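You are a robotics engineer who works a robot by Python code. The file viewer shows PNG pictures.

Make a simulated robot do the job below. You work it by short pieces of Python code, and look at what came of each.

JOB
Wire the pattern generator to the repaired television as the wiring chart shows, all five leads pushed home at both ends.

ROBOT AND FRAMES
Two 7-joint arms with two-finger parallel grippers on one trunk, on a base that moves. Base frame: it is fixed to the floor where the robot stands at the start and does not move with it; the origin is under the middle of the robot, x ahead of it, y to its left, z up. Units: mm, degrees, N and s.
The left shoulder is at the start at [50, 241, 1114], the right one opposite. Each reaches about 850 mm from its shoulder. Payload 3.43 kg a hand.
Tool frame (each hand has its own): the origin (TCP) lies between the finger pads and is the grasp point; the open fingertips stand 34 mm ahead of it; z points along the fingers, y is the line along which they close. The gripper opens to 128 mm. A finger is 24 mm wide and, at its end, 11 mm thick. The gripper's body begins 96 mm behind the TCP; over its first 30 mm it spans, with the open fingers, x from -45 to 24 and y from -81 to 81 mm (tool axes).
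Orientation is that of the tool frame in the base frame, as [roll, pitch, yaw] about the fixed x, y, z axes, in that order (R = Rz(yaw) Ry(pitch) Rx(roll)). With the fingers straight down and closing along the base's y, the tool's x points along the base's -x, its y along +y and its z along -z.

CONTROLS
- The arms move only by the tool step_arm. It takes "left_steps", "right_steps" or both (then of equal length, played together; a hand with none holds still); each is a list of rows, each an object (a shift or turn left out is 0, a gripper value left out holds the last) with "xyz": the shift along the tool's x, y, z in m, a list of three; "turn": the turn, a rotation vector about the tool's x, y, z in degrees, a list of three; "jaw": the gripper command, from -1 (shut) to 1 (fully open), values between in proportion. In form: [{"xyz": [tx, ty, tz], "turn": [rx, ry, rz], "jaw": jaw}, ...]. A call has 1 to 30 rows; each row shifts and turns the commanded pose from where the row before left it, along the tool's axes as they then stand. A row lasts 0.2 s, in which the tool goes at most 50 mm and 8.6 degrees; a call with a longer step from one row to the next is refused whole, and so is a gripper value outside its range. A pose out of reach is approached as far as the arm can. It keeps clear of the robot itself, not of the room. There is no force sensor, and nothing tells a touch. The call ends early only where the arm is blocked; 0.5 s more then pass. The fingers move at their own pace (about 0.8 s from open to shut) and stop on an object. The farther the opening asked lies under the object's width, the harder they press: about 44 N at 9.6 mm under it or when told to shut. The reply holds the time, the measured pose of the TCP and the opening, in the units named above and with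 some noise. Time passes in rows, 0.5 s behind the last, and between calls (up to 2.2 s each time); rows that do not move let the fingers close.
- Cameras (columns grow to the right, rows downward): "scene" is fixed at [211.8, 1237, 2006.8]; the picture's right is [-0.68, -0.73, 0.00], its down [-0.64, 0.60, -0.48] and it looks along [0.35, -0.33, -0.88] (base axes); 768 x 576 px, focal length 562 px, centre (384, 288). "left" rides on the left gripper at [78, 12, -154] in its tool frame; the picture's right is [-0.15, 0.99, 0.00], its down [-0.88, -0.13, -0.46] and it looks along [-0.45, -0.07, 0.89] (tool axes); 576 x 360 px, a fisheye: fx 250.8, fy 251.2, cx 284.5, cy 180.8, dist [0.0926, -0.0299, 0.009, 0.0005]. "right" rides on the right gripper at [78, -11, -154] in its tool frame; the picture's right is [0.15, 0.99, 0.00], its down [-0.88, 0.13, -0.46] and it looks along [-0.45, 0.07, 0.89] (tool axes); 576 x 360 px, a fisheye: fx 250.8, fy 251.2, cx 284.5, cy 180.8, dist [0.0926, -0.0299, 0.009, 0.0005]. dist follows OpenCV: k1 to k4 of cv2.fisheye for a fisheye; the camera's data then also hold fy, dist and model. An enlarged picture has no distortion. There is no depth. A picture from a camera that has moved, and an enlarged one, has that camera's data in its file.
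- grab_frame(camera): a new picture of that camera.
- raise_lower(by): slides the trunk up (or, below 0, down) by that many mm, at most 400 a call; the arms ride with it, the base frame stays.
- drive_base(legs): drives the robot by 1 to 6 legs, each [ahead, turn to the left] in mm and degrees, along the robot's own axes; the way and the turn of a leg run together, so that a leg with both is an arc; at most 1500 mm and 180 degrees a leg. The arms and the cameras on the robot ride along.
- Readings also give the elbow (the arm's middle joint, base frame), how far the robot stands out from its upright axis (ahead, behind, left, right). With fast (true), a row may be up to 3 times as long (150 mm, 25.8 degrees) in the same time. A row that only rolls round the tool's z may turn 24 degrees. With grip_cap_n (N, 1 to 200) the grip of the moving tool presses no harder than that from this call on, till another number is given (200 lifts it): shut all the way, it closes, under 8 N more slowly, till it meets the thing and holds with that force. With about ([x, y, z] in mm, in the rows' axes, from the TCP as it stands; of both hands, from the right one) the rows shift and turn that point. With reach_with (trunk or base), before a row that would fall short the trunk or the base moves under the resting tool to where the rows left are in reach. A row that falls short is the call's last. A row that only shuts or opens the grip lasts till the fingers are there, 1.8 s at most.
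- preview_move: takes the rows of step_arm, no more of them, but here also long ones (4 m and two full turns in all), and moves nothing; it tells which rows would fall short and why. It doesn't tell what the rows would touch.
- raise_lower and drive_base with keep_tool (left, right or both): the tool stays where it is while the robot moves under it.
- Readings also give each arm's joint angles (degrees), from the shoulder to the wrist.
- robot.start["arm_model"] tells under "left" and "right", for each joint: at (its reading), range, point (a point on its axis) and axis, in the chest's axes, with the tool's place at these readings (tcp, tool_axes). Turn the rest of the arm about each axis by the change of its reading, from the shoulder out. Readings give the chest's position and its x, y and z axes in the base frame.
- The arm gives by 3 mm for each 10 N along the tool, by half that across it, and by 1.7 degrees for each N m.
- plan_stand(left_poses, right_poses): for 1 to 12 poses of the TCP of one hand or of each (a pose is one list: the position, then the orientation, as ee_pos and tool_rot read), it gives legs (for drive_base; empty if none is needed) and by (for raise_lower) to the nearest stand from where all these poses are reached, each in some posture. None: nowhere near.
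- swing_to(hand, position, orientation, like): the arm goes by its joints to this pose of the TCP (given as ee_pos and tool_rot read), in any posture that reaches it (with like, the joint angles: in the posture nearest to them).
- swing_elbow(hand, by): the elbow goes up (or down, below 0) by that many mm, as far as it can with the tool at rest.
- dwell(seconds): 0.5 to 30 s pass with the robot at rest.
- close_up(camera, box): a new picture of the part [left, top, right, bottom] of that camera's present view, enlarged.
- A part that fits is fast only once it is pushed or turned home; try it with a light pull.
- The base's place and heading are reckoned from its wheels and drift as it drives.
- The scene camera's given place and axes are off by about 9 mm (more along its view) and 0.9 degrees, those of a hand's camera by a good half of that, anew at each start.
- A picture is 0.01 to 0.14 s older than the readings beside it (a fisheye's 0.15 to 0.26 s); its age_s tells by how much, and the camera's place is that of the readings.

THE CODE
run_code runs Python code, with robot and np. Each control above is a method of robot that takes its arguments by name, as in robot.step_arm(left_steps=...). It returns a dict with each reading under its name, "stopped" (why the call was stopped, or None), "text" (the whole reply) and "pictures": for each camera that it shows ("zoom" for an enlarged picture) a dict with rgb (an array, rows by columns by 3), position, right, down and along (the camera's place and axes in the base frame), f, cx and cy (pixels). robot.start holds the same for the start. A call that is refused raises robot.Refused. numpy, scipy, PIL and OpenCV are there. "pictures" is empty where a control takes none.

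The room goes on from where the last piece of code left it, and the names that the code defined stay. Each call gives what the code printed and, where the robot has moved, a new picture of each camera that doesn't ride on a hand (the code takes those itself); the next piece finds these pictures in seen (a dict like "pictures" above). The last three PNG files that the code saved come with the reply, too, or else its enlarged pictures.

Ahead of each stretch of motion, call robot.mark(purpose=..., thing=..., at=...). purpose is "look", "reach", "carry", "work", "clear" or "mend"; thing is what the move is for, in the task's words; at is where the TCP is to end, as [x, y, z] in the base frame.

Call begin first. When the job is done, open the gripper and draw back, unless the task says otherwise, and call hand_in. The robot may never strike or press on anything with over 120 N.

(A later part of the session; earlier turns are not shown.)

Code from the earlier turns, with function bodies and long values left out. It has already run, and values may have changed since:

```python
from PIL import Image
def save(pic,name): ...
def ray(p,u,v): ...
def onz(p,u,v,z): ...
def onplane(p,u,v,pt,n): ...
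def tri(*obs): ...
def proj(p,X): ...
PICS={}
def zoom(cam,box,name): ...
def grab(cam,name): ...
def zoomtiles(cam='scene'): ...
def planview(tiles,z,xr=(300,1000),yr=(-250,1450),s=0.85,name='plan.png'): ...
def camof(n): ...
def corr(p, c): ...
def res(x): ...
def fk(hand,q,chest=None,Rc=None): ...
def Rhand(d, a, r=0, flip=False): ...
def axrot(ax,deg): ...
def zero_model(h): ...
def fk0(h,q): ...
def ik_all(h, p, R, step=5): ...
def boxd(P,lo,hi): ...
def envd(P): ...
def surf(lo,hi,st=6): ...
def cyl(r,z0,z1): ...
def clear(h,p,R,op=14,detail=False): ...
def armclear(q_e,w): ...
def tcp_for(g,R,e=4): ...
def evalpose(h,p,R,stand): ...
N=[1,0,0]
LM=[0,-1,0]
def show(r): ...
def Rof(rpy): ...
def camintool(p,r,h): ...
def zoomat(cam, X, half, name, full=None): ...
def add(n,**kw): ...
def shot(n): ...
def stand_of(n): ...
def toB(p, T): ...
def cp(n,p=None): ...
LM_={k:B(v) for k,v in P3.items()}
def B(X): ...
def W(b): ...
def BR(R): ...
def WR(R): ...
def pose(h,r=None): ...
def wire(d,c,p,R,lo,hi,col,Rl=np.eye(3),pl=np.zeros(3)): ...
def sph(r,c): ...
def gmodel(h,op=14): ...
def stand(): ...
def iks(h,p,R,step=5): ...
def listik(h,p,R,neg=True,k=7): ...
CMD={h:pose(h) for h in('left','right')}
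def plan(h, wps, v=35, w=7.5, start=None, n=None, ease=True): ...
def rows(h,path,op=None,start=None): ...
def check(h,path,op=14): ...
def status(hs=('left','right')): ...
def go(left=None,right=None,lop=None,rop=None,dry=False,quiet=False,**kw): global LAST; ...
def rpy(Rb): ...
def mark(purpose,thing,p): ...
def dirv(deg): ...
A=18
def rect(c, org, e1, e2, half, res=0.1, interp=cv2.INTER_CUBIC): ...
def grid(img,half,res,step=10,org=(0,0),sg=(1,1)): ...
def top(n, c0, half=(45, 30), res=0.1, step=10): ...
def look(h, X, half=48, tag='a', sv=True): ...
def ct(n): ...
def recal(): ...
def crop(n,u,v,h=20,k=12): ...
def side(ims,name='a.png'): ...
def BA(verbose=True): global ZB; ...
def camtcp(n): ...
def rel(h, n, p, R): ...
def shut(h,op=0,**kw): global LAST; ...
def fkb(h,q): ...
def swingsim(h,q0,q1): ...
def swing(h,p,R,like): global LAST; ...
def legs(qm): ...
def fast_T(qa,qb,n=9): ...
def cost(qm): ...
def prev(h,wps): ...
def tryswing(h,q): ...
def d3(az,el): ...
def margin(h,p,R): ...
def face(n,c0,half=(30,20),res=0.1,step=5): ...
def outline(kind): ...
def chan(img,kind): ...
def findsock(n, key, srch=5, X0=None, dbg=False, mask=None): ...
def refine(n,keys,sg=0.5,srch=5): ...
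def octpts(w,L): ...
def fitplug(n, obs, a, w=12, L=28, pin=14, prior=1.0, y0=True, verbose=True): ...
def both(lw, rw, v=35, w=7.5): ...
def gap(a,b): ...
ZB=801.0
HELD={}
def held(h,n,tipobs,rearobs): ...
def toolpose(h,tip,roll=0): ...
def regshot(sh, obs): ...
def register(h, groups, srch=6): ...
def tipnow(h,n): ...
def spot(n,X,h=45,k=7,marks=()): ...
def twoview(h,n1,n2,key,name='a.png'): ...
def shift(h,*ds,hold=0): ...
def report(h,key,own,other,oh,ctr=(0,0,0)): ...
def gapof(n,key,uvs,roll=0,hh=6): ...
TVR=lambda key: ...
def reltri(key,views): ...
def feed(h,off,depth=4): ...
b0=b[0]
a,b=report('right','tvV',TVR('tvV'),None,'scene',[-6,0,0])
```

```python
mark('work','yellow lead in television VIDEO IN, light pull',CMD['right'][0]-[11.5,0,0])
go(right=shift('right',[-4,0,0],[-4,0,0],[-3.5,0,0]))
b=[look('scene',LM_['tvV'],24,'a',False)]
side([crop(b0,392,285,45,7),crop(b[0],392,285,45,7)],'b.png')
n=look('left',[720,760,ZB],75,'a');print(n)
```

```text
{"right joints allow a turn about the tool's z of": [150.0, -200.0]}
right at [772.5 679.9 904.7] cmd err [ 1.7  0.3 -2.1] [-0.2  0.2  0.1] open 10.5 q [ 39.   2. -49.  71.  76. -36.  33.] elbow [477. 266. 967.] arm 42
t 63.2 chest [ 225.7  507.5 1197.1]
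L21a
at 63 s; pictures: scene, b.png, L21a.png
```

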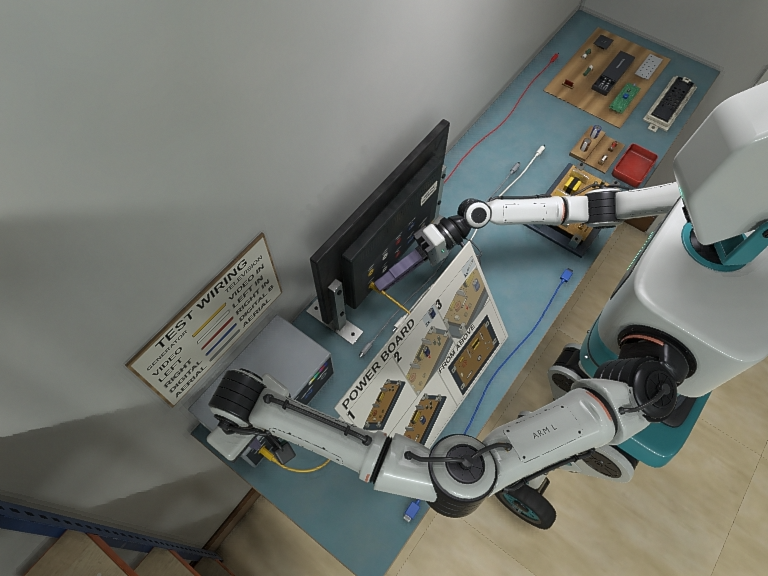

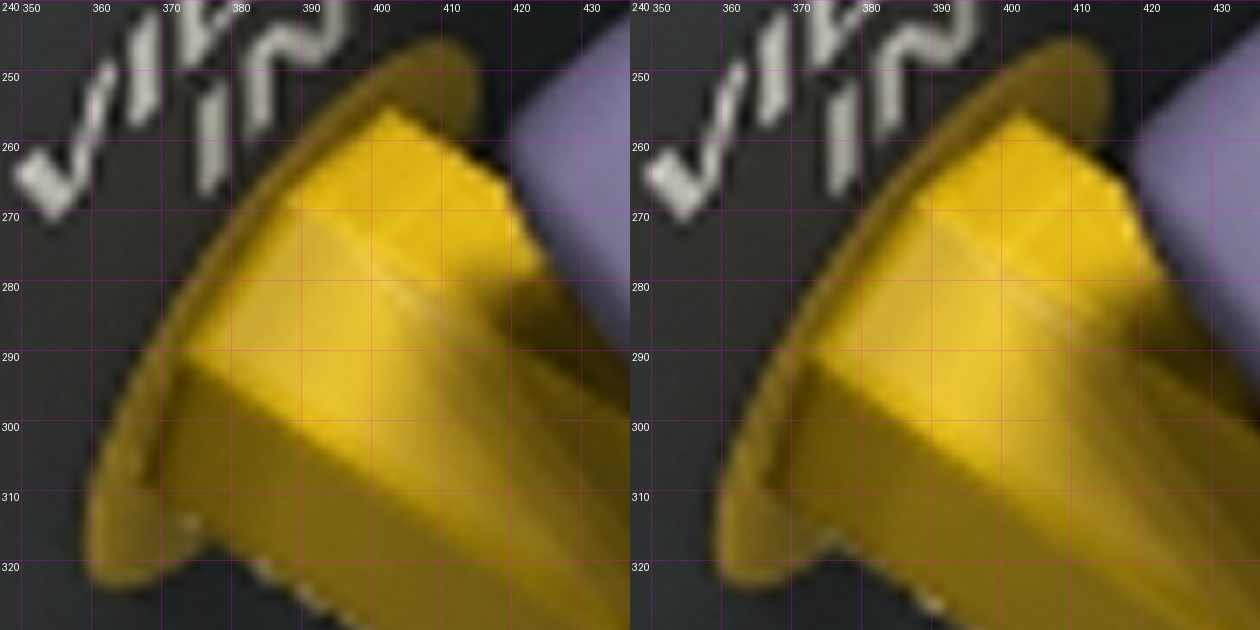

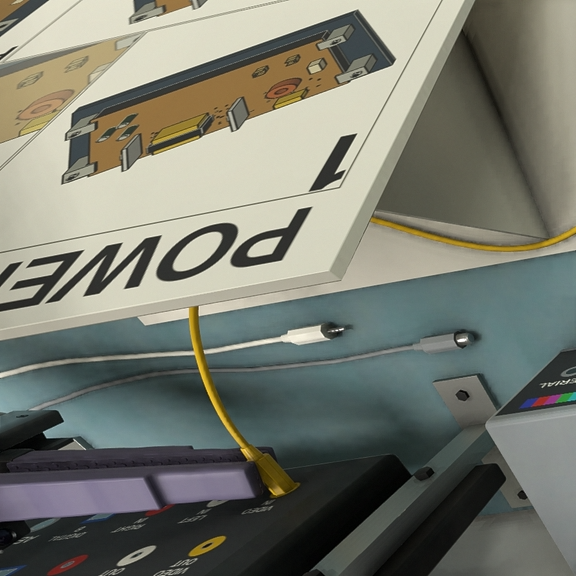

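```python
ZB=800.1
mark('clear','yellow lead in television VIDEO IN',CMD['right'][0]-150*CMD['right'][1][:,2])
shut('right',26)
p,R=CMD['right'];Rg=Rhand(LM,A);g=np.array([713.6,55.5,ZB+6]);pg=tcp_for(g,Rg,2)
pl,Rl=CMD['left']
Rw_=[(p-50*R[:,2],R),(np.array([735,470,975.]),Rhand(dirv(-5),A,-55)),(np.array([715,200,1000.]),Rhand(dirv(-60),A,-15)),(pg-45*Rg[:,2],Rg)]
Lw=[(pl+[0,-5,10],Rl),(np.array([715,1020,1090.]),Rhand(dirv(15),5)),(np.array([700,740,1120.]),Rhand(dirv(55),8)),(np.array([685,560,1130.]),Rhand(dirv(75),8))]
a,b=both(Lw,Rw_,v=36);go(a,b,lop=60,dry=True)
```

```text
right at [771.1 677.7 907.2] cmd err [ 0.2 -1.9  0.4] [-0.2  0.2  0.1] open 25.7 q [ 39.   2. -49.  71.  76. -36.  33.] elbow [476. 262. 966.] arm 41
t 63.9 chest [ 224.6  506.4 1198.3]
left 22 rows; clearance ((22.4, 'finger', 'card', 13), np.float64(206.2))
right 22 rows; clearance ((12.7, 'finger', 'tvbox', 0), np.float64(43.2))
every row is in reach
at 64 s; pictures: scene
```

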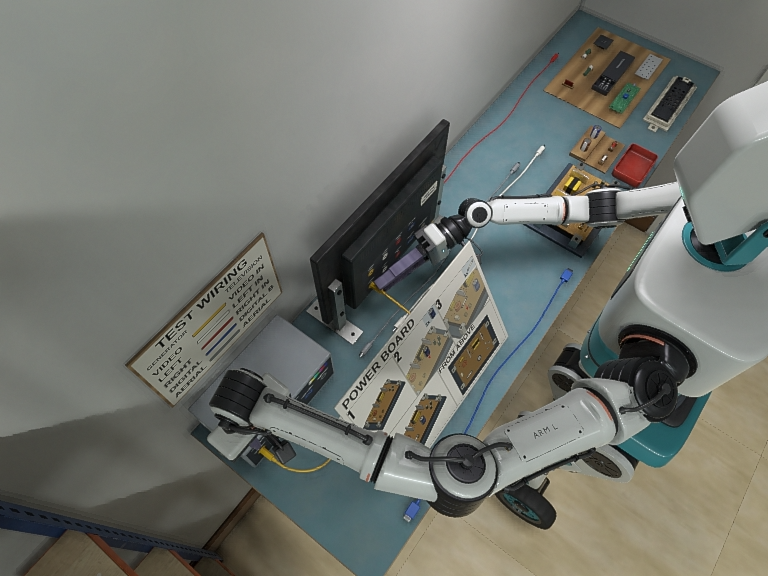

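```python
def worstarm(h,path):
    out=[]
    for p,R in path[::2]:
        o=[x for x in iks(h,p,R,10) if x[0][5]<0]
        out.append((round(min([armclear(x[1],x[2]) for x in o],default=-99)),round(max([armclear(x[1],x[2]) for x in o],default=-99))))
    return out
print(worstarm('right',b));print(worstarm('left',a))
```

```text
[(21, 61), (17, 88), (24, 127), (29, 158), (30, 191), (26, 215), (40, 227), (93, 230), (127, 219), (54, 195), (37, 163)]
[(64, 162), (69, 165), (78, 158), (94, 149), (82, 138), (120, 144), (123, 169), (138, 159), (142, 148), (131, 157), (132, 179)]
at 64 s; pictures: none, as the robot has not moved
```

```python
mark('reach','white lead, right plug',pg)
go(a,b,lop=60)
n=look('right',g,48);print(n,camtcp(n)[0]);top(n,[713,55,ZB+6]).save('a.png')
```

```text
{"left joints allow a turn about the tool's z of": [320.0, -50.0], "right joints allow a turn about the tool's z of": [70.0, -290.0]}
left at [ 684.8  560.6 1128.1] cmd err [-0.2  0.6 -1.9] [-0.1  0.   0.1] open 59.7 q [ 127.   12. -111.   84.  122.  -91.  139.] elbow [ 527.  792. 1376.] arm 160
right at [712.3  78.6 880.6] cmd err [-1.3 -0.7  1.3] [-0.1  0.1  0.1] open 25.7 q [  51.   50.  -50.   88.   50. -104.  114.] elbow [ 439.   32. 1077.] arm 155
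t 68.9 chest [ 226.   506.6 1199.6]
R22a [711.6  77.2 877.4]
at 69 s; pictures: scene, R22a.png, a.png
```

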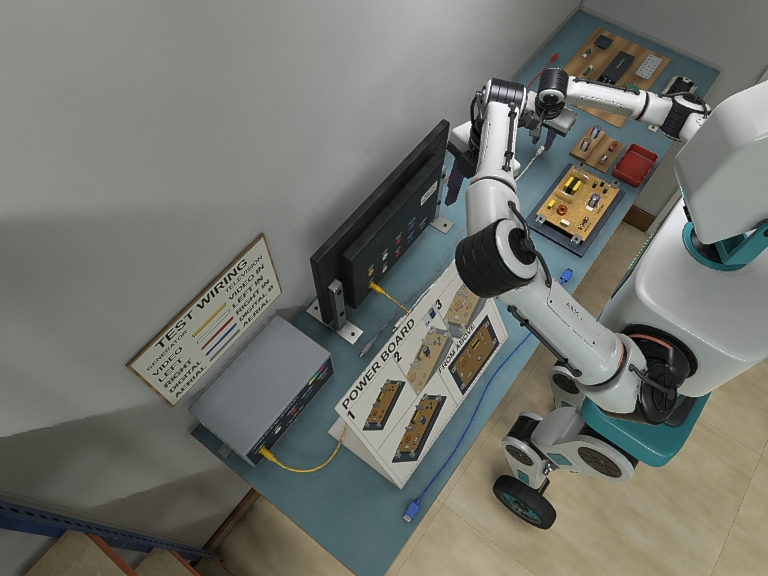

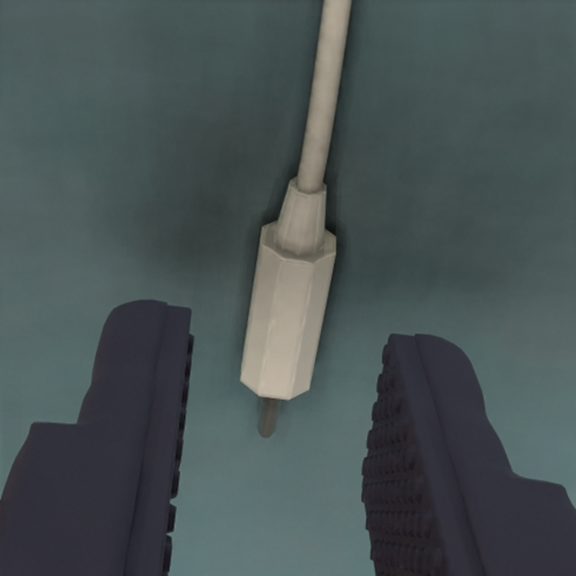

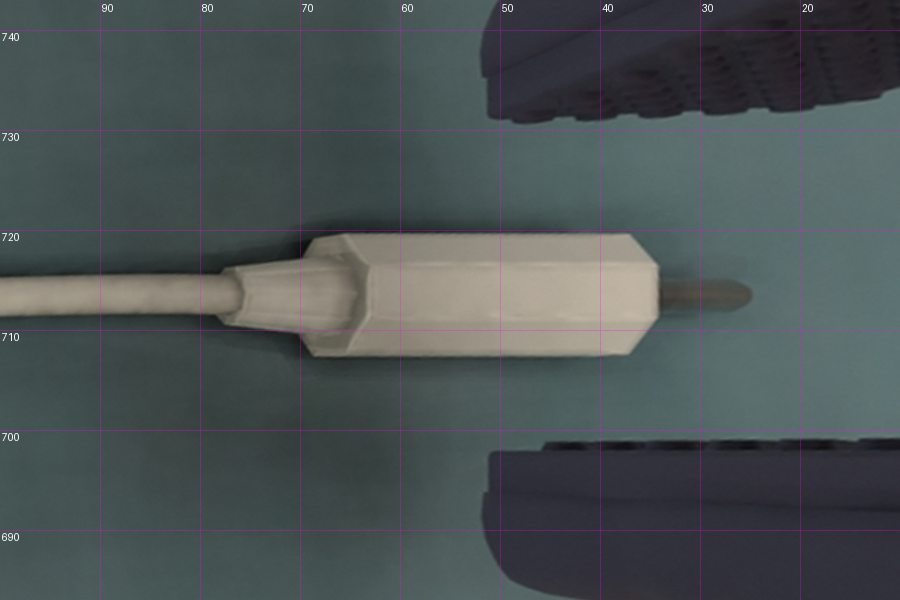

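```python
def grasp(h,n,g,az,a,e,v=14,op=None):
    R=Rhand(dirv(az),a);p=tcp_for(g,R,e);t=rel(h,n,p,R);t[0][2]=p[2];print('target',t[0],p)
    go(**{h:plan(h,[t],v=v)},**({h[0]+'op':op} if op else {}))
grasp('right','R22a',[713.6,55.5,ZB+6],-90,A,2.2)
shut('right')
n=look('right',g,40);print(n)
```

```text
target [715.6  67.4 836.3] [713.6  65.3 836.3]
{"right joints allow a turn about the tool's z of": [120.0, -290.0]}
right at [714.3  66.9 836.9] cmd err [-1.4 -0.5  0.6] [0.1 0.1 0.2] open 25.7 q [ 48.  50. -51.  84.  47. -98. 112.] elbow [ 432.   33. 1066.] arm 138
t 70.3 chest [ 226.1  506.2 1199.6]
right at [714.3  67.  837. ] cmd err [-1.3 -0.4  0.7] [0.1 0.1 0.2] open 10.6 q [ 48.  50. -51.  84.  47. -98. 112.] elbow [ 432.   33. 1066.] arm 138
t 71.1 chest [ 226.1  506.3 1199.6]
R23a
at 71 s; pictures: scene, R23a.png
```

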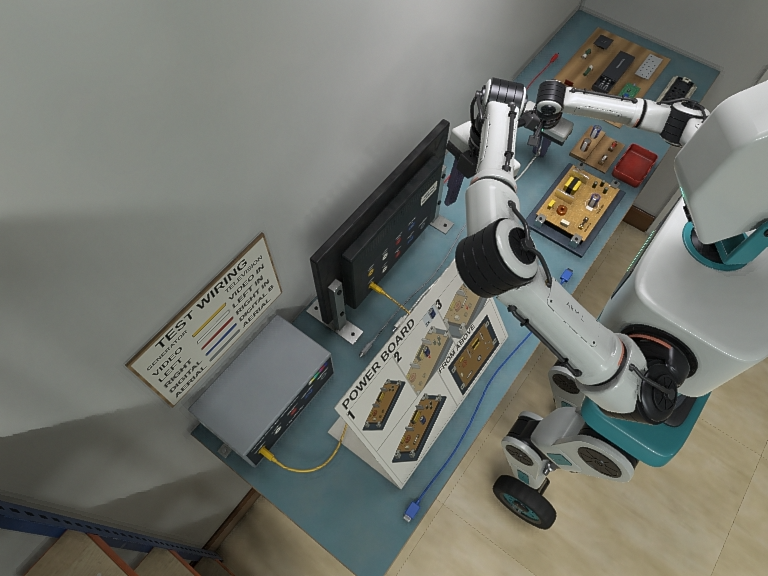

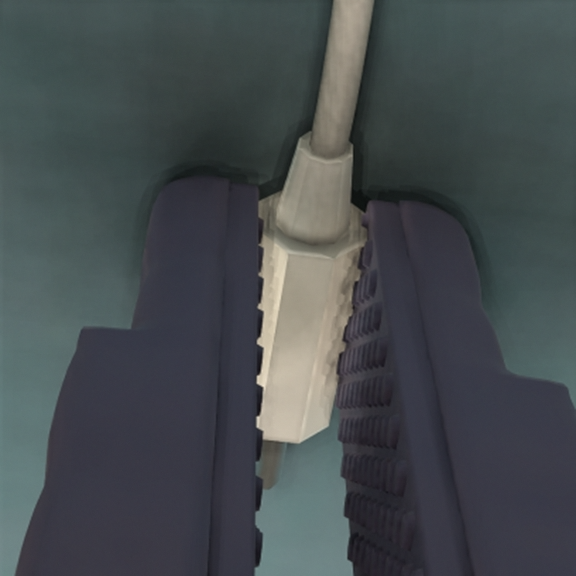

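```python
def trypull(h,opts,v=28):
    for P,az,el,r in opts:
        R=Rhand(d3(az,el),A,r);p=np.array(P,float)
        path=plan(h,[(CMD[h][0]+[0,10,50],CMD[h][1]),(p,R)],v=v)
        t=robot.preview_move(**{h+'_steps':rows(h,path)})['text'];print(P,az,el,r,t[:90])
        if t.startswith('every'): return path
path=trypull('right',[([560,5,1145],-80,12,-15),([560,5,1145],-75,20,-20),([560,5,1145],-70,15,-25)])
mark('carry','white lead, drawn out from behind the card',path[-1][0])
go(right=path)
n=look('left',[700,520,ZB],60);n2=look('scene',[700,500,ZB+30],60);print(n,n2)
top(n,[705,520,ZB+6],(110,70),0.22,20).save('a.png')
```

```text
[560, 5, 1145] -80 12 -15 every row is in reach
{"right joints allow a turn about the tool's z of": [60.0, -280.0]}
right at [ 559.1    6.5 1145.5] cmd err [-0.9  1.5  0.5] [-0.1 -0.1 -0. ] open 10.6 q [  58.   97.  -28.  130.   78. -107.  107.] elbow [ 248.  -46. 1227.] arm 370
t 74.6 chest [ 226.1  506.3 1199.8]
L24a S24a
at 75 s; pictures: scene, L24a.png, S24a.png, a.png
```

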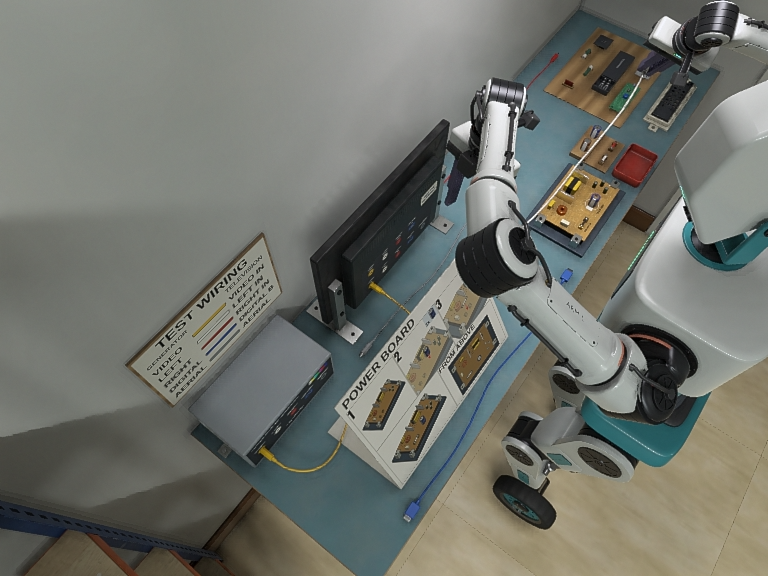

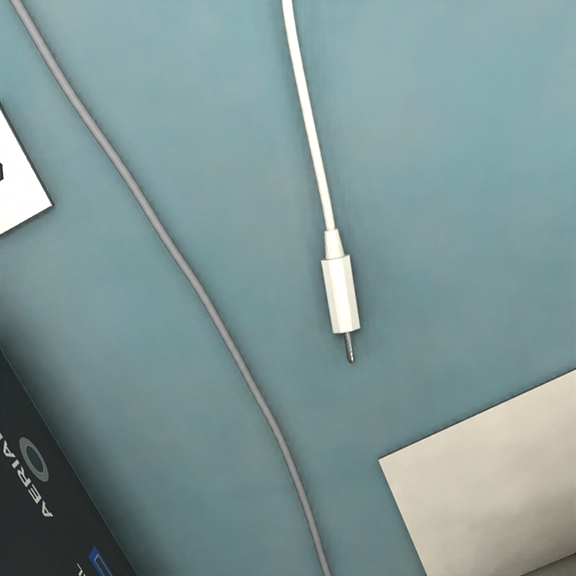

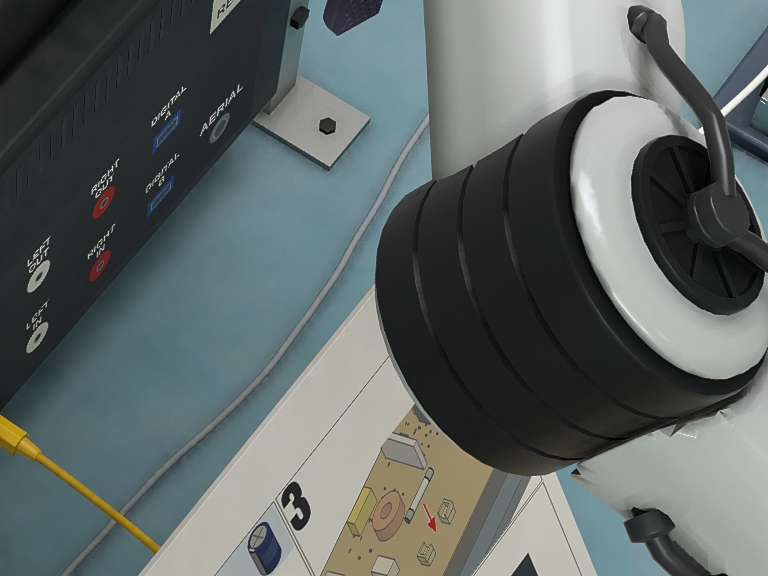

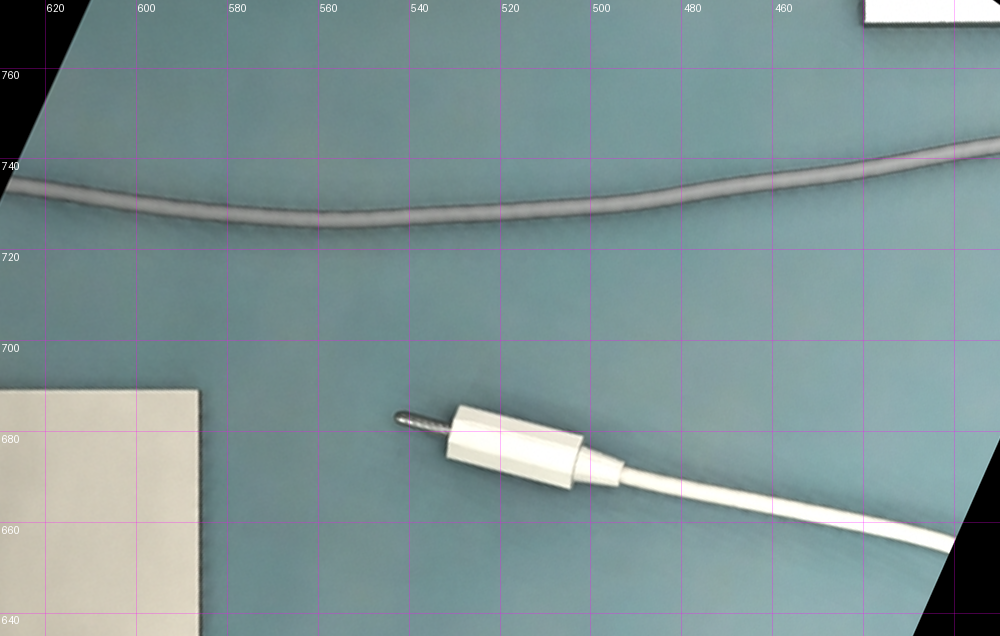

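```python
Rp=Rhand(dirv(77),8);g=np.array([665,463,ZB+6]);pp=tcp_for(g,Rp,3.5)
print(clear('left',pp,Rp,26));listik('left',pp,Rp,k=4)
pr,Rr=CMD['right']
a,b=both([(np.array([668,475,1090.]),Rp),(pp-70*Rp[:,2],Rp)],[(pr+[-6,-40,5],Rr),(pr+[-6,-48,5],Rr)],v=32)
go(a,b,lop=26,dry=True)
mark('reach','white lead, left plug',pp)
go(a,b,lop=26)
n=look('left',g,48);print(n,camtcp(n)[0]);top(n,[665,463,ZB+6]).save('a.png')
```

```text
[(56.7, 'body', 'tvbox'), (72.7, 'body', 'postR'), (85.9, 'body', 'panel')]
    [ 109.  -21. -144.   74.  131.  -50.  147.] elb [ 554.  621. 1276.] arm 77
    [  95.   -8. -123.   74.  102.  -67.  157.] elb [ 583.  678. 1217.] arm 42
    [  79.   -2. -100.   74.   78.  -85.  157.] elb [ 583.  711. 1136.] arm 5
    [  61.   -2.  -76.   74.   54. -102.  149.] elb [ 553.  709. 1055.] arm -6
    [  45.  -10.  -54.   74.   26. -114.  135.] elb [501. 673. 994.] arm 8
left 11 rows; clearance ((36.2, 'finger', 'card', 0), np.float64(70.2))
right 11 rows; clearance ((235.3, 'finger', 'pcb', 0), np.float64(307.4))
every row is in reach
{"left joints allow a turn about the tool's z of": [330.0, -20.0], "right joints allow a turn about the tool's z of": [70.0, -270.0]}
left at [662.5 449.3 903.9] cmd err [ 0.7 -0.  -1.7] [-0.1 -0.1 -0.1] open 25.7 q [ 106.   -9. -122.   77.  112.  -69.  155.] elbow [ 576.  674. 1270.] arm 98
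right at [ 553.2  -42.1 1148.7] cmd err [-0.8  0.9 -1.3] [-0.1 -0.  -0.1] open 10.6 q [ 62. 106. -35. 124.  79. -98.  97.] elbow [ 212.  -35. 1248.] arm 393
t 77.5 chest [ 226.2  506.3 1199.1]
L25a [664.4 449.1 902.7]
at 77 s; pictures: scene, L25a.png, a.png
```

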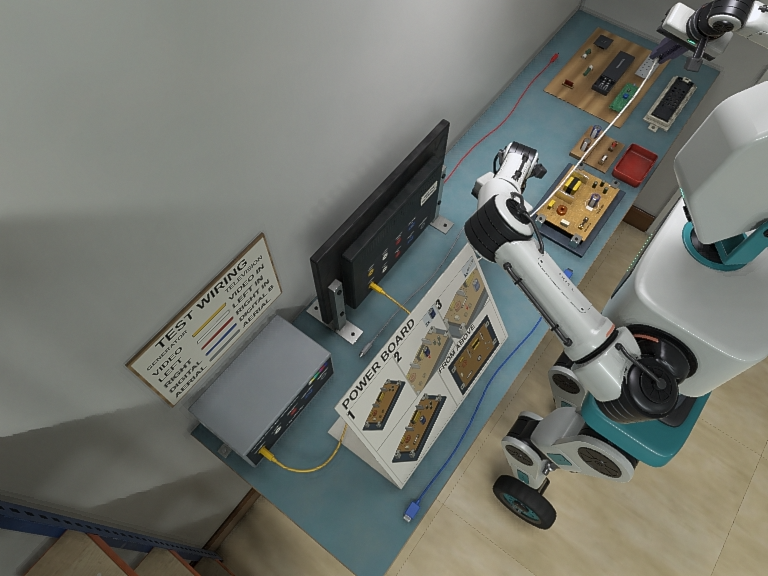

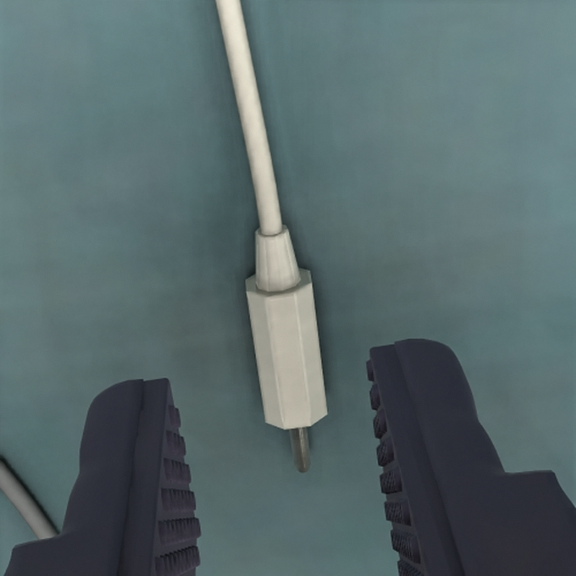

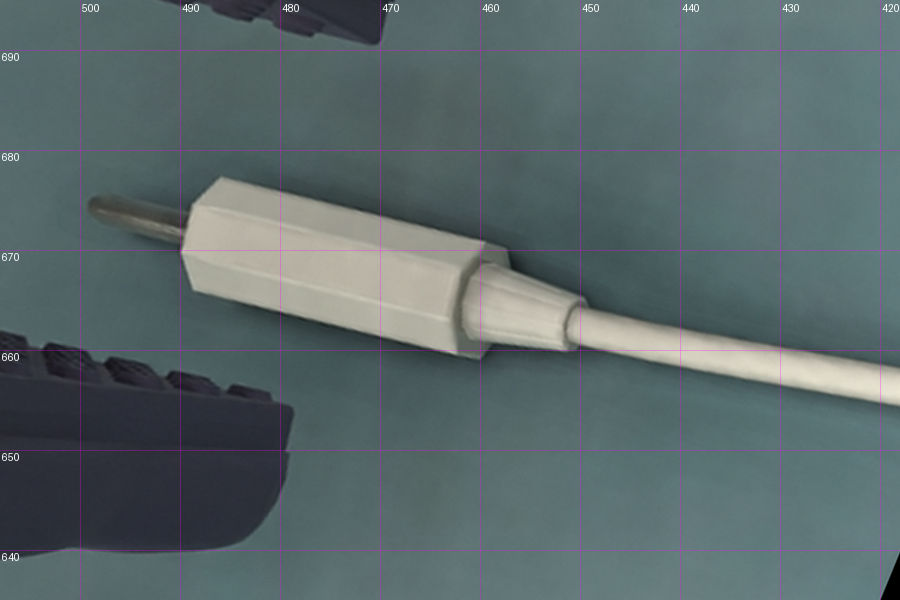

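```python
grasp('left','L25a',[667.2,469.1,ZB+6],76.5,8,3.7,v=18)
shut('left')
n=look('left',[667.2,469.1,ZB+6],40);print(n)
Lw=[(CMD['left'][0]+[0,-3,70],CMD['left'][1]),(np.array([715,490,1030.]),Rhand(dirv(70),8)),(np.array([725,700,1035.]),Rhand(dirv(64),8)),(np.array([722,1010,1030.]),Rhand(dirv(35),8)),(np.array([712,1073,915.]),Rhand(N,8))]
Rw_=[(CMD['right'][0]+[20,10,0],CMD['right'][1]),(np.array([630,10,1140.]),Rhand(d3(-70,10),A,-18)),(np.array([700,190,1090.]),Rhand(d3(-45,5),A,-30)),(np.array([735,450,980.]),Rhand(dirv(-5),A,-58)),(np.array([745,555,910.]),Rhand(N,A,-65))]
a,b=both(Lw,Rw_,v=36);print(gap(a,b));go(a,b,dry=True);print(worstarm('left',a),worstarm('right',b))
for r in(-45,-55,-65):
    R=Rhand(N,A,r);p=tcp_for([765,660,894],R);print(r,clear('right',p,R))
```

```text
target [663.6 465.3 836.1] [666.2 465.  836.1]
{"left joints allow a turn about the tool's z of": [330.0, -20.0]}
left at [664.6 466.1 835.5] cmd err [ 1.   0.8 -0.6] [-0.1 -0.2 -0.3] open 25.7 q [  97.   -8. -125.   76.  104.  -64.  156.] elbow [ 586.  680. 1227.] arm 42
t 79.0 chest [ 226.1  506.5 1199.6]
left at [664.6 466.1 835.6] cmd err [ 1.   0.8 -0.5] [-0.1 -0.2 -0.3] open 10.9 q [  97.   -8. -125.   76.  104.  -64.  156.] elbow [ 580.  679. 1224.] arm 42
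t 79.5 chest [ 226.1  506.3 1199.5]
L26a
[612. 594. 573. 554. 537. 523. 515. 513. 513. 513. 514. 515. 516. 517. 519. 521. 524. 527. 530. 533. 535. 532. 523. 513. 504. 497. 492.]
left 27 rows; clearance ((19.5, 'body', 'card', 26), np.float64(18.2))
right 27 rows; clearance ((33.7, 'finger', 'tvbox', 26), np.float64(72.8))
every row is in reach
[(-3, 87), (14, 112), (36, 127), (63, 145), (64, 137), (82, 114), (98, 114), (87, 134), (76, 138), (52, 111), (46, 109), (27, 109), (14, 79), (2, 62)] [(229, 387), (226, 370), (223, 355), (221, 341), (219, 335), (155, 324), (102, 312), (61, 301), (27, 268), (29, 228), (31, 185), (27, 147), (19, 115), (14, 100)]
-45 [(23.0, 'finger', 'tvbox'), (27.5, 'cam', 'card'), (32.6, 'body', 'tvbox')]
-55 [(23.0, 'finger', 'tvbox'), (32.6, 'body', 'tvbox'), (40.1, 'body', 'card')]
-65 [(23.0, 'finger', 'tvbox'), (32.6, 'body', 'tvbox'), (51.0, 'neck', 'tvbox')]
at 80 s; pictures: scene, L26a.png
```

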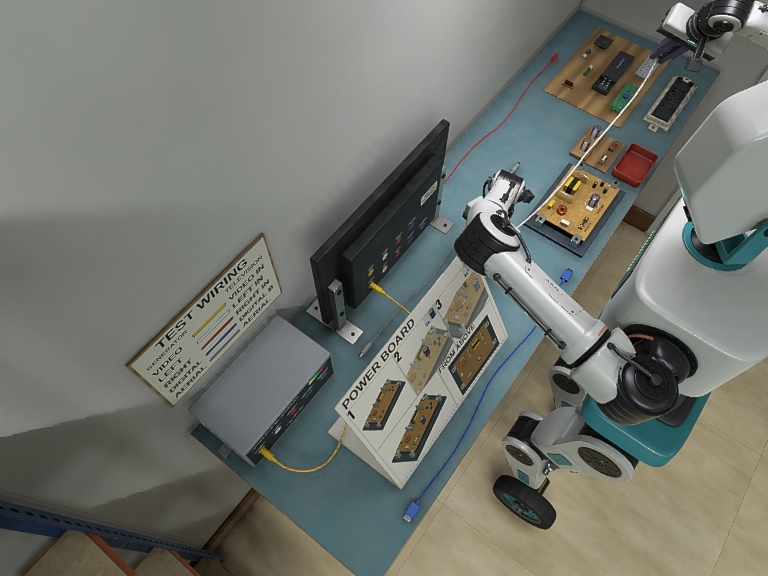

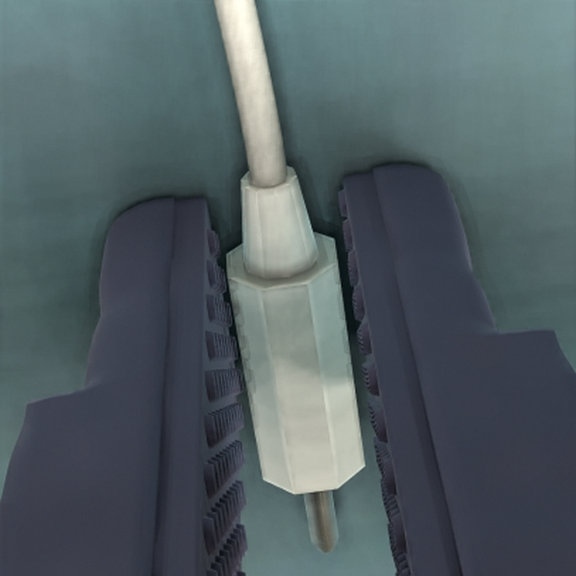

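```python
Lw[-1]=(np.array([714,1078,912.]),Rhand(N,8,8));Lw[-2]=(np.array([722,1020,1030.]),Rhand(dirv(30),8,5))
a,b=both(Lw,Rw_,v=36);go(a,b,dry=True)
mark('carry','white lead to generator LEFT and television LEFT IN',Lw[-1][0])
go(a,b)
GL=[(LM_['gL']+[-10,-10,0],48,['gL','gR']),(LM_['gD']+[0,10,0],60,['gA','gD','gR'])]
GR=[([750,1050,870],32,['gA','gD','gR','gL']),(LM_['tvLo']+[0,10,-15],48,['tvVo','tvLo','tvL','tvRo'])]
nl=register('left',GL);nr=register('right',GR)
nr2=look('right',CMD['right'][0]+36*CMD['right'][1][:,2]+[10,0,0],40,'d',False);ns=look('scene',[775,590,893],40,'a',False)
side([Image.fromarray(PICS[nl[0]]['rgb']),Image.fromarray(PICS[nr[0]]['rgb'])],'a.png');side([Image.fromarray(PICS[nr2]['rgb']),Image.fromarray(PICS[ns]['rgb'])],'b.png');print(nl,nr,nr2,ns)
```

```text
left 27 rows; clearance ((20.4, 'body', 'card', 26), np.float64(18.0))
right 27 rows; clearance ((33.7, 'finger', 'tvbox', 26), np.float64(72.8))
every row is in reach
{"left joints allow a turn about the tool's z of": [160.0, -190.0], "right joints allow a turn about the tool's z of": [150.0, -210.0]}
left at [ 716.5 1079.3  911.2] cmd err [ 2.5  1.3 -0.8] [ 0.2  0.  -0.1] open 10.9 q [ 102.   71. -121.   61.  113.  -69.  -14.] elbow [ 401. 1030. 1215.] arm 79
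right at [744.7 554.8 910.4] cmd err [-0.3 -0.2  0.4] [-0.2 -0.  -0.2] open 10.6 q [ 37.  24. -50.  92.  79. -40.  42.] elbow [449. 149. 977.] arm 55
t 85.4 chest [ 225.7  506.9 1199.6]
left [('L27a', 'gR'), ('L27b', 'gA'), ('L27b', 'gD'), ('L27b', 'gR')] (array([-0.6,  1.3, -0.5, -0.1, -0. , -0.2]), 1.4)
right [('R27a', 'gA'), ('R27a', 'gD'), ('R27a', 'gR'), ('R27a', 'gL'), ('R27b', 'tvVo'), ('R27b', 'tvLo'), ('R27b', 'tvL'), ('R27b', 'tvRo')] (array([-1.1,  0.1,  0.6, -0.1, -0. ,  0. ]), 0.4)
['L27a', 'L27b'] ['R27a', 'R27b'] R27d S27a
at 85 s; pictures: scene, a.png, b.png
```

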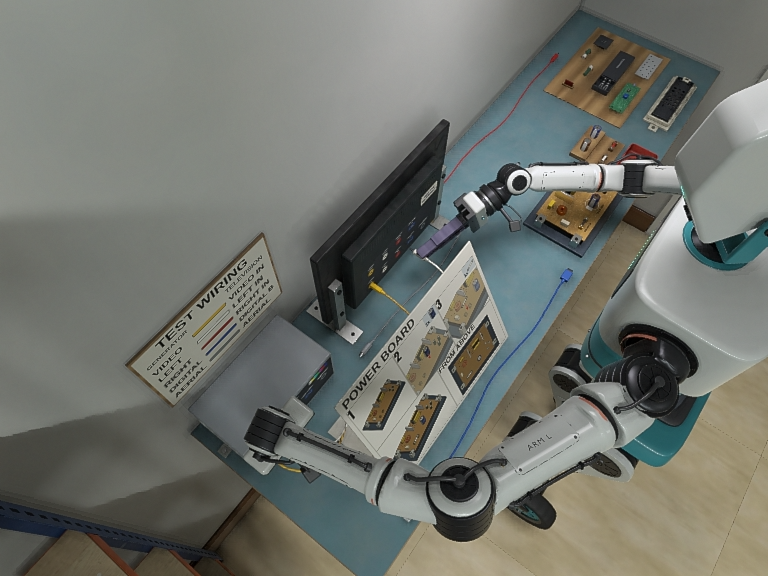

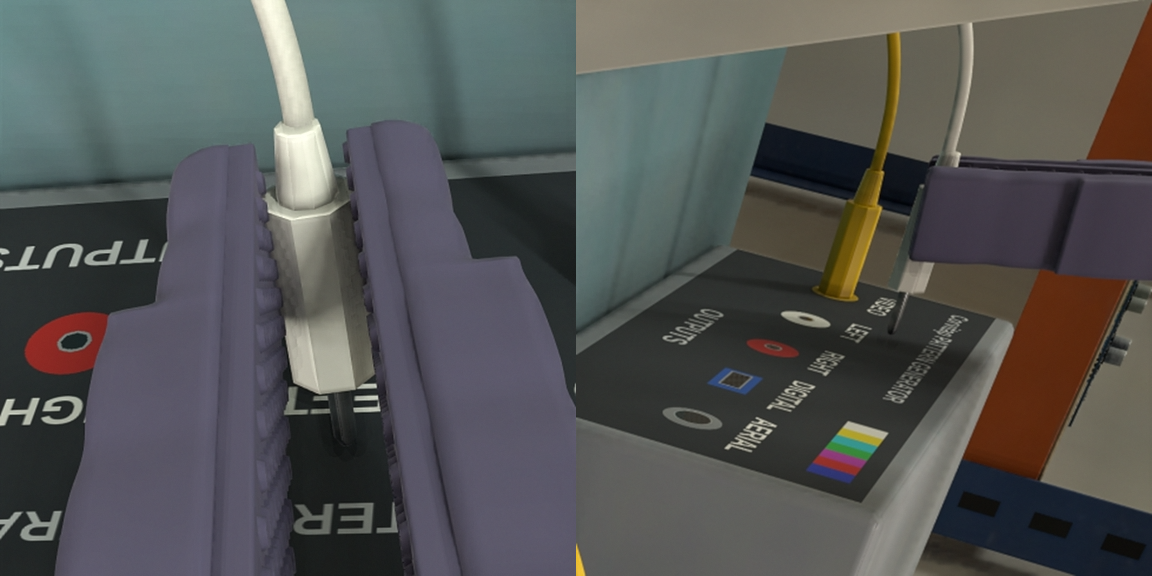

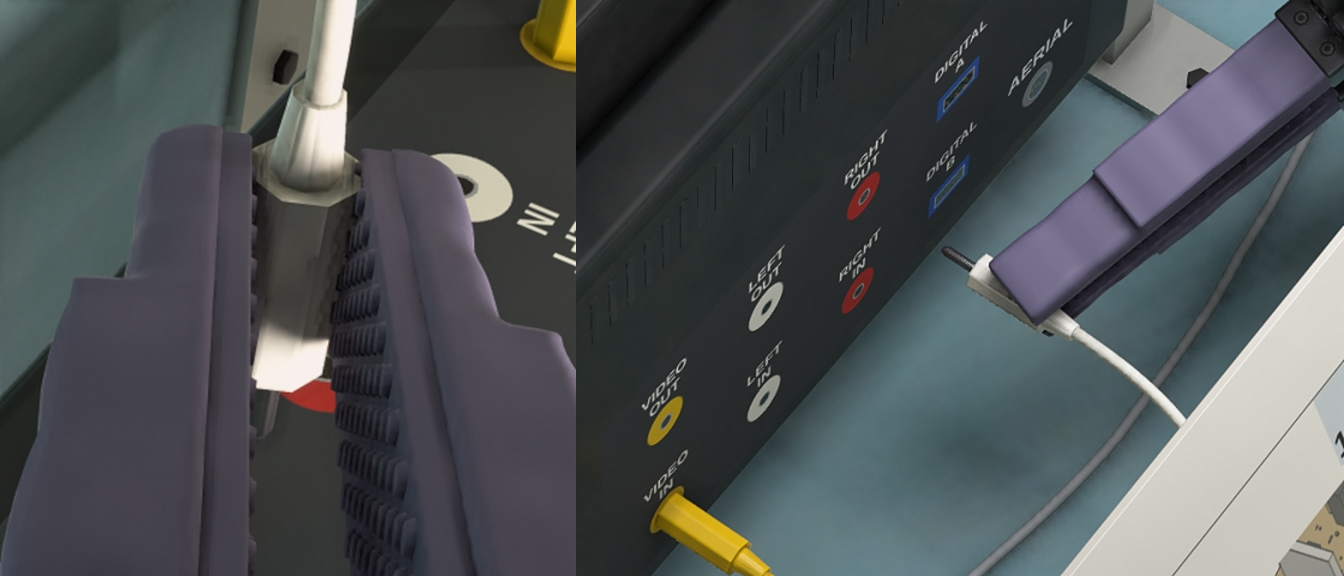

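```python
side([crop('L27a',343,440,35,6),crop('R27a',318,322,25,8),crop('R27d',268,425,25,8)],'a.png');side([crop('S27a',378,258,25,8),crop('S27a',495,332,25,8),crop('R27a',375,160,25,8)],'b.png')
```

```text
at 85 s; pictures: a.png, b.png
```

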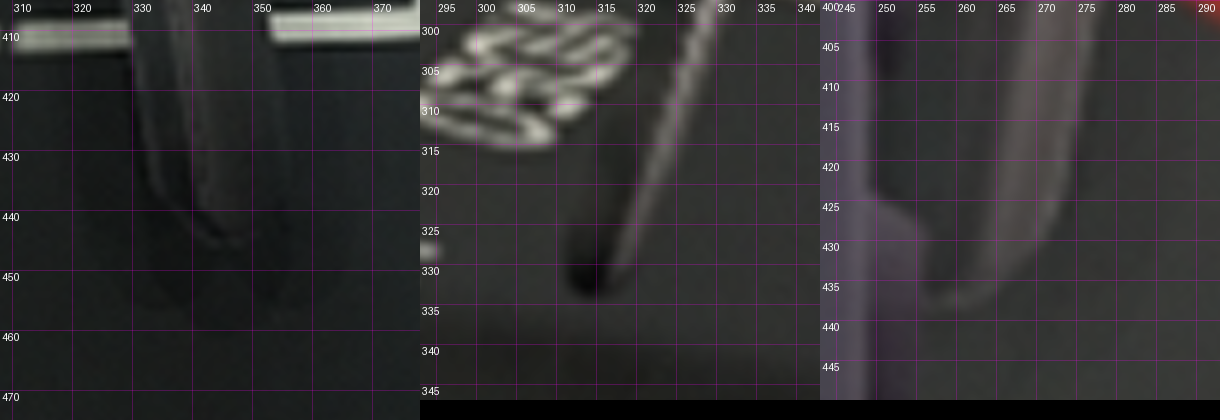

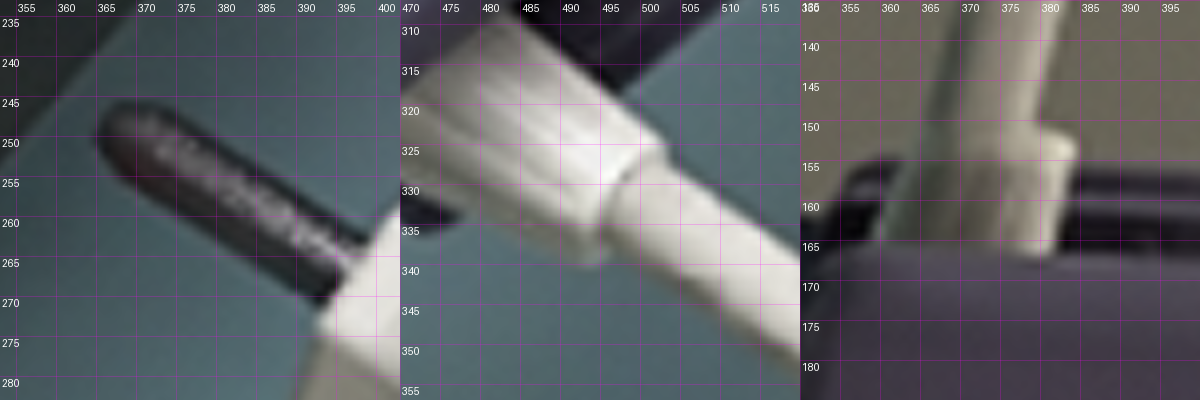

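```python
held('left','L27a',[('L27a',345.5,442),('R27a',314,333)],[('L27a',297,125),('R27a',374,151)])
held('right','R27d',[('R27d',260,433),('S27a',366.5,248.5)],[('R27d',319,93),('S27a',498.5,332)])
p,R=toolpose('left',LM_['gL']-[4,0,0],8);tgt=rel('left','L27a',p,R);print(tgt[0]-CMD['left'][0])
mark('carry','white lead to generator LEFT',p)
go(left=plan('left',[tgt],v=10))
def report(h,key,own,other,oh,ctr=(0,0,0),hw=(45,35)):
    a=register(h,own);b=register(oh,other) if oh!='scene' else [look('scene',LM_[key],24,'a',False)]
    t=tipnow(h,a[0]);R=camtcp(a[0])[1];d=R@HELD[h][1]
    with np.printoptions(precision=2): print(a[0],b[0],'tip-socket by model',t-LM_[key],'az,el',np.degrees([np.arctan2(d[1],d[0]),np.arcsin(d[2])]))
    mk=[(t,(0,255,0)),(LM_[key],(255,0,0))];X=LM_[key]+ctr
    side([spot(a[0],X,hw[0],int(315/hw[0]),mk),spot(b[0],X,hw[1],int(315/hw[1]),mk)],'a.png');return a,b
a,b=report('left','gL',GL,GR,'right',[-3,0,0])
```

```text
left tip [ 758.83 1073.36  883.3 ] [0.7, 0.7] len 51.6 [0.7, 0.7] az,el [0.35 2.38] in tool [-35.29   0.08  33.79] tilt 5.7 yaw -0.1
right tip [787.22 582.28 896.16] [0.2, 0.2] len 51.6 [0.1, 0.1] az,el [-0.26  0.2 ] in tool [-29.57   0.37  42.31] tilt 17.8 yaw 0.1
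[ -0.8   0.  -27.7]
{"left joints allow a turn about the tool's z of": [150.0, -190.0]}
left at [ 715.2 1078.9  883. ] cmd err [ 2.   0.9 -1.3] [-0.1 -0.1 -0.1] open 10.9 q [  97.   68. -120.   56.  116.  -68.  -17.] elbow [ 420. 1025. 1206.] arm 63
t 86.6 chest [ 225.9  507.1 1199.6]
left [('L28a', 'gL'), ('L28a', 'gR'), ('L28b', 'gA'), ('L28b', 'gD'), ('L28b', 'gR')] (array([-0.9,  1.2,  0.2, -0. ,  0. ,  0.2]), 0.8)
right [('R28a', 'gA'), ('R28a', 'gD'), ('R28a', 'gR'), ('R28a', 'gL'), ('R28b', 'tvVo'), ('R28b', 'tvLo'), ('R28b', 'tvL'), ('R28b', 'tvRo')] (array([-1.2,  0.3,  0.5, -0. ,  0. ,  0.1]), 0.4)
L28a R28a tip-socket by model [-4.42 -0.19 -0.33] az,el [-0.33  0.05]
at 87 s; pictures: scene, a.png
```

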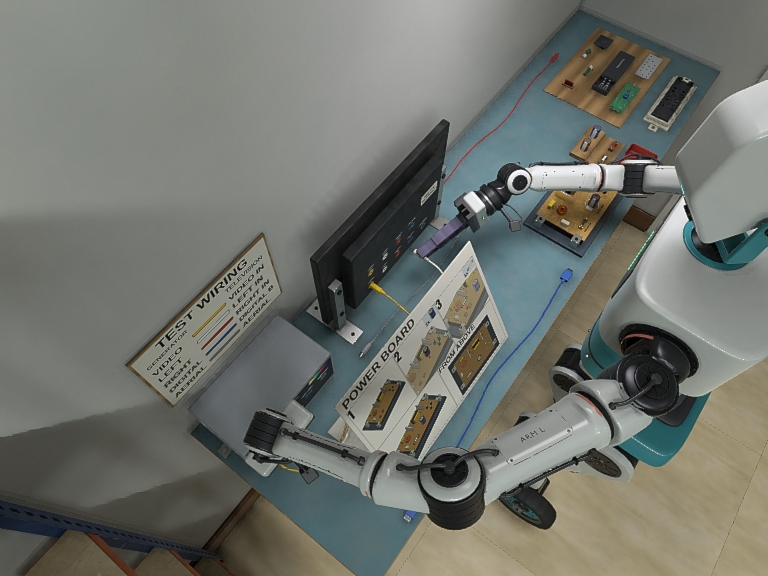

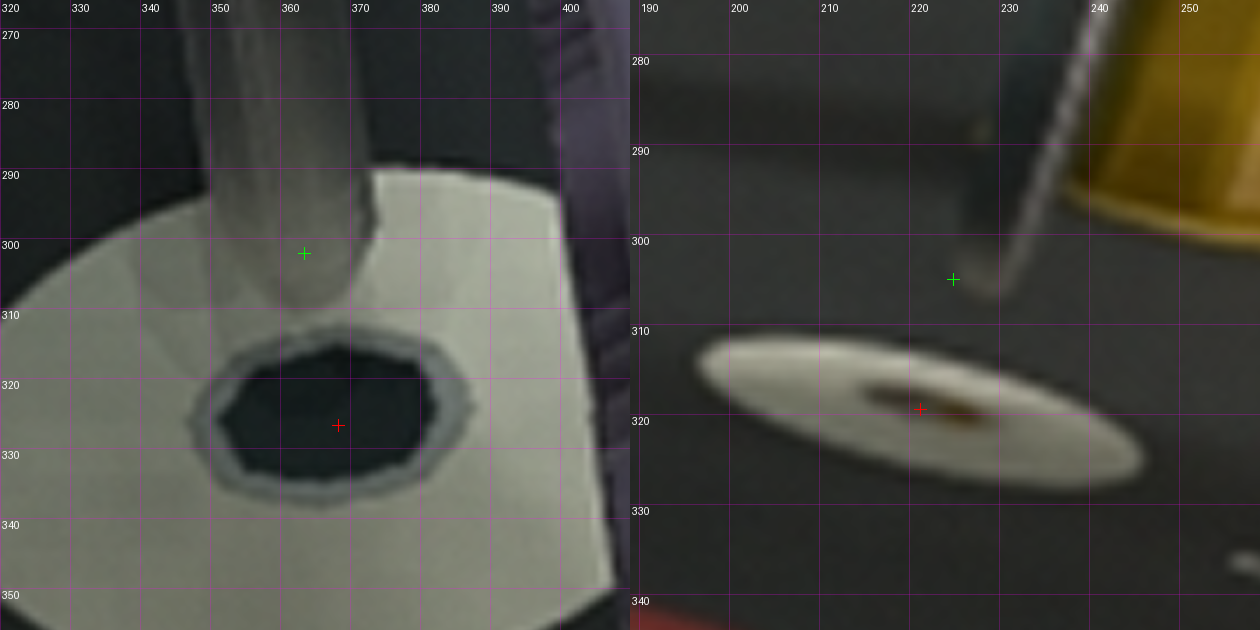

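```python
off=reltri('gL',[('L28a',(363,306),(366.5,325)),('R28a',(228,306),(221.3,319.3))])
t=LM_['gL']+off
side([spot('R28a',t-[25,0,0],100,4,[(t,(0,255,0)),(t-[14,0,0],(0,255,0)),(t-[42,0,0],(0,255,0)),(t-[51.5,0,0],(0,255,0)),(t-[14,0,6],(255,0,0)),(t-[42,0,6],(255,0,0))])])
```

```text
tip - socket [-4.25  0.07  0.75] [0.0, 0.0]
at 87 s; pictures: a.png
```

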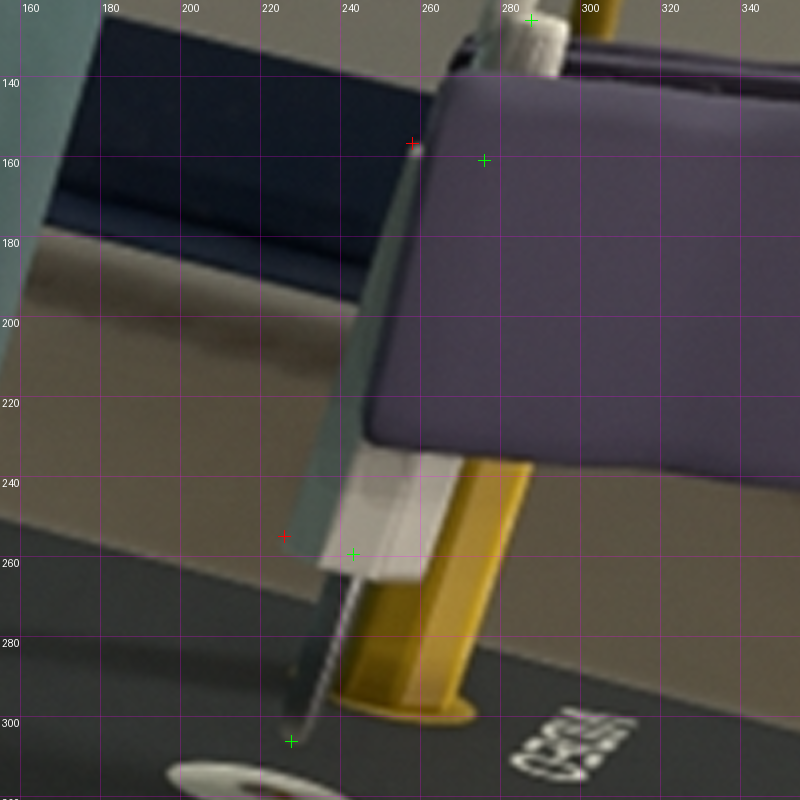

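```python
def insert(h,key,off,own,other,oh,thing,depth=14,over=9.5,roll=0):
    n0=register(h,own)[0];HELD[h]=(camtcp(n0)[1].T@(LM_[key]+off-camtcp(n0)[0]),HELD[h][1])
    mark('work',thing,CMD[h][0]+[depth-off[0],-off[1],-off[2]])
    go(**{h:feed(h,off)})
    a,b=report(h,key,own,other,oh,[-6,0,0],(100,75));t=tipnow(h,a[0])-LM_[key]
    Image.open('a.png').save('fed.png')
    if t[0]<1.3: print('NOT ENTERING');return None
    D=depth-4+over;k=int(np.ceil(D/3))
    go(**{h:shift(h,*[[D/k,0,0]]*k,hold=1)})
    a,b=report(h,key,own,other,oh,[-6,0,0],(100,75));Image.open('a.png').save('pushed.png')
    return a,b
def lightpull(h,key,own,other,oh,thing,over=9.5):
    mark('work',thing+', light pull',CMD[h][0]-[over+1.5,0,0])
    go(**{h:shift(h,*[[-(over+1.5)/3,0,0]]*3)})
    return report(h,key,own,other,oh,[-6,0,0],(100,75))
res_=insert('left','gL',off,GL,GR,'right','white lead into generator LEFT')
```

```text
left [('L28a', 'gL'), ('L28a', 'gR'), ('L28b', 'gA'), ('L28b', 'gD'), ('L28b', 'gR')] (array([-0.9,  1.2,  0.3, -0. ,  0. ,  0.2]), 0.8)
{"left joints allow a turn about the tool's z of": [150.0, -190.0]}
left at [ 719.5 1078.4  882.3] cmd err [-1.9  0.5 -1.2] [-0.2  0.2 -0.1] open 10.9 q [  96.   66. -120.   54.  117.  -69.  -18.] elbow [ 426. 1021. 1204.] arm 61
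t 88.0 chest [ 225.2  506.9 1199.6]
left [('L29a', 'gL'), ('L29a', 'gR'), ('L29b', 'gA'), ('L29b', 'gD'), ('L29b', 'gR')] (array([-0.1,  1.1,  0.6, -0. ,  0. ,  0. ]), 0.3)
right [('R29a', 'gA'), ('R29a', 'gD'), ('R29a', 'gR'), ('R29a', 'gL'), ('R29b', 'tvVo'), ('R29b', 'tvLo'), ('R29b', 'tvL'), ('R29b', 'tvRo')] (array([-1.4,  0.4,  0.6, -0. ,  0. ,  0.1]), 0.6)
L29a R29a tip-socket by model [-0.39  0.56 -1.17] az,el [-0.27 -0.39]
NOT ENTERING
at 88 s; pictures: scene, a.png, fed.png
```

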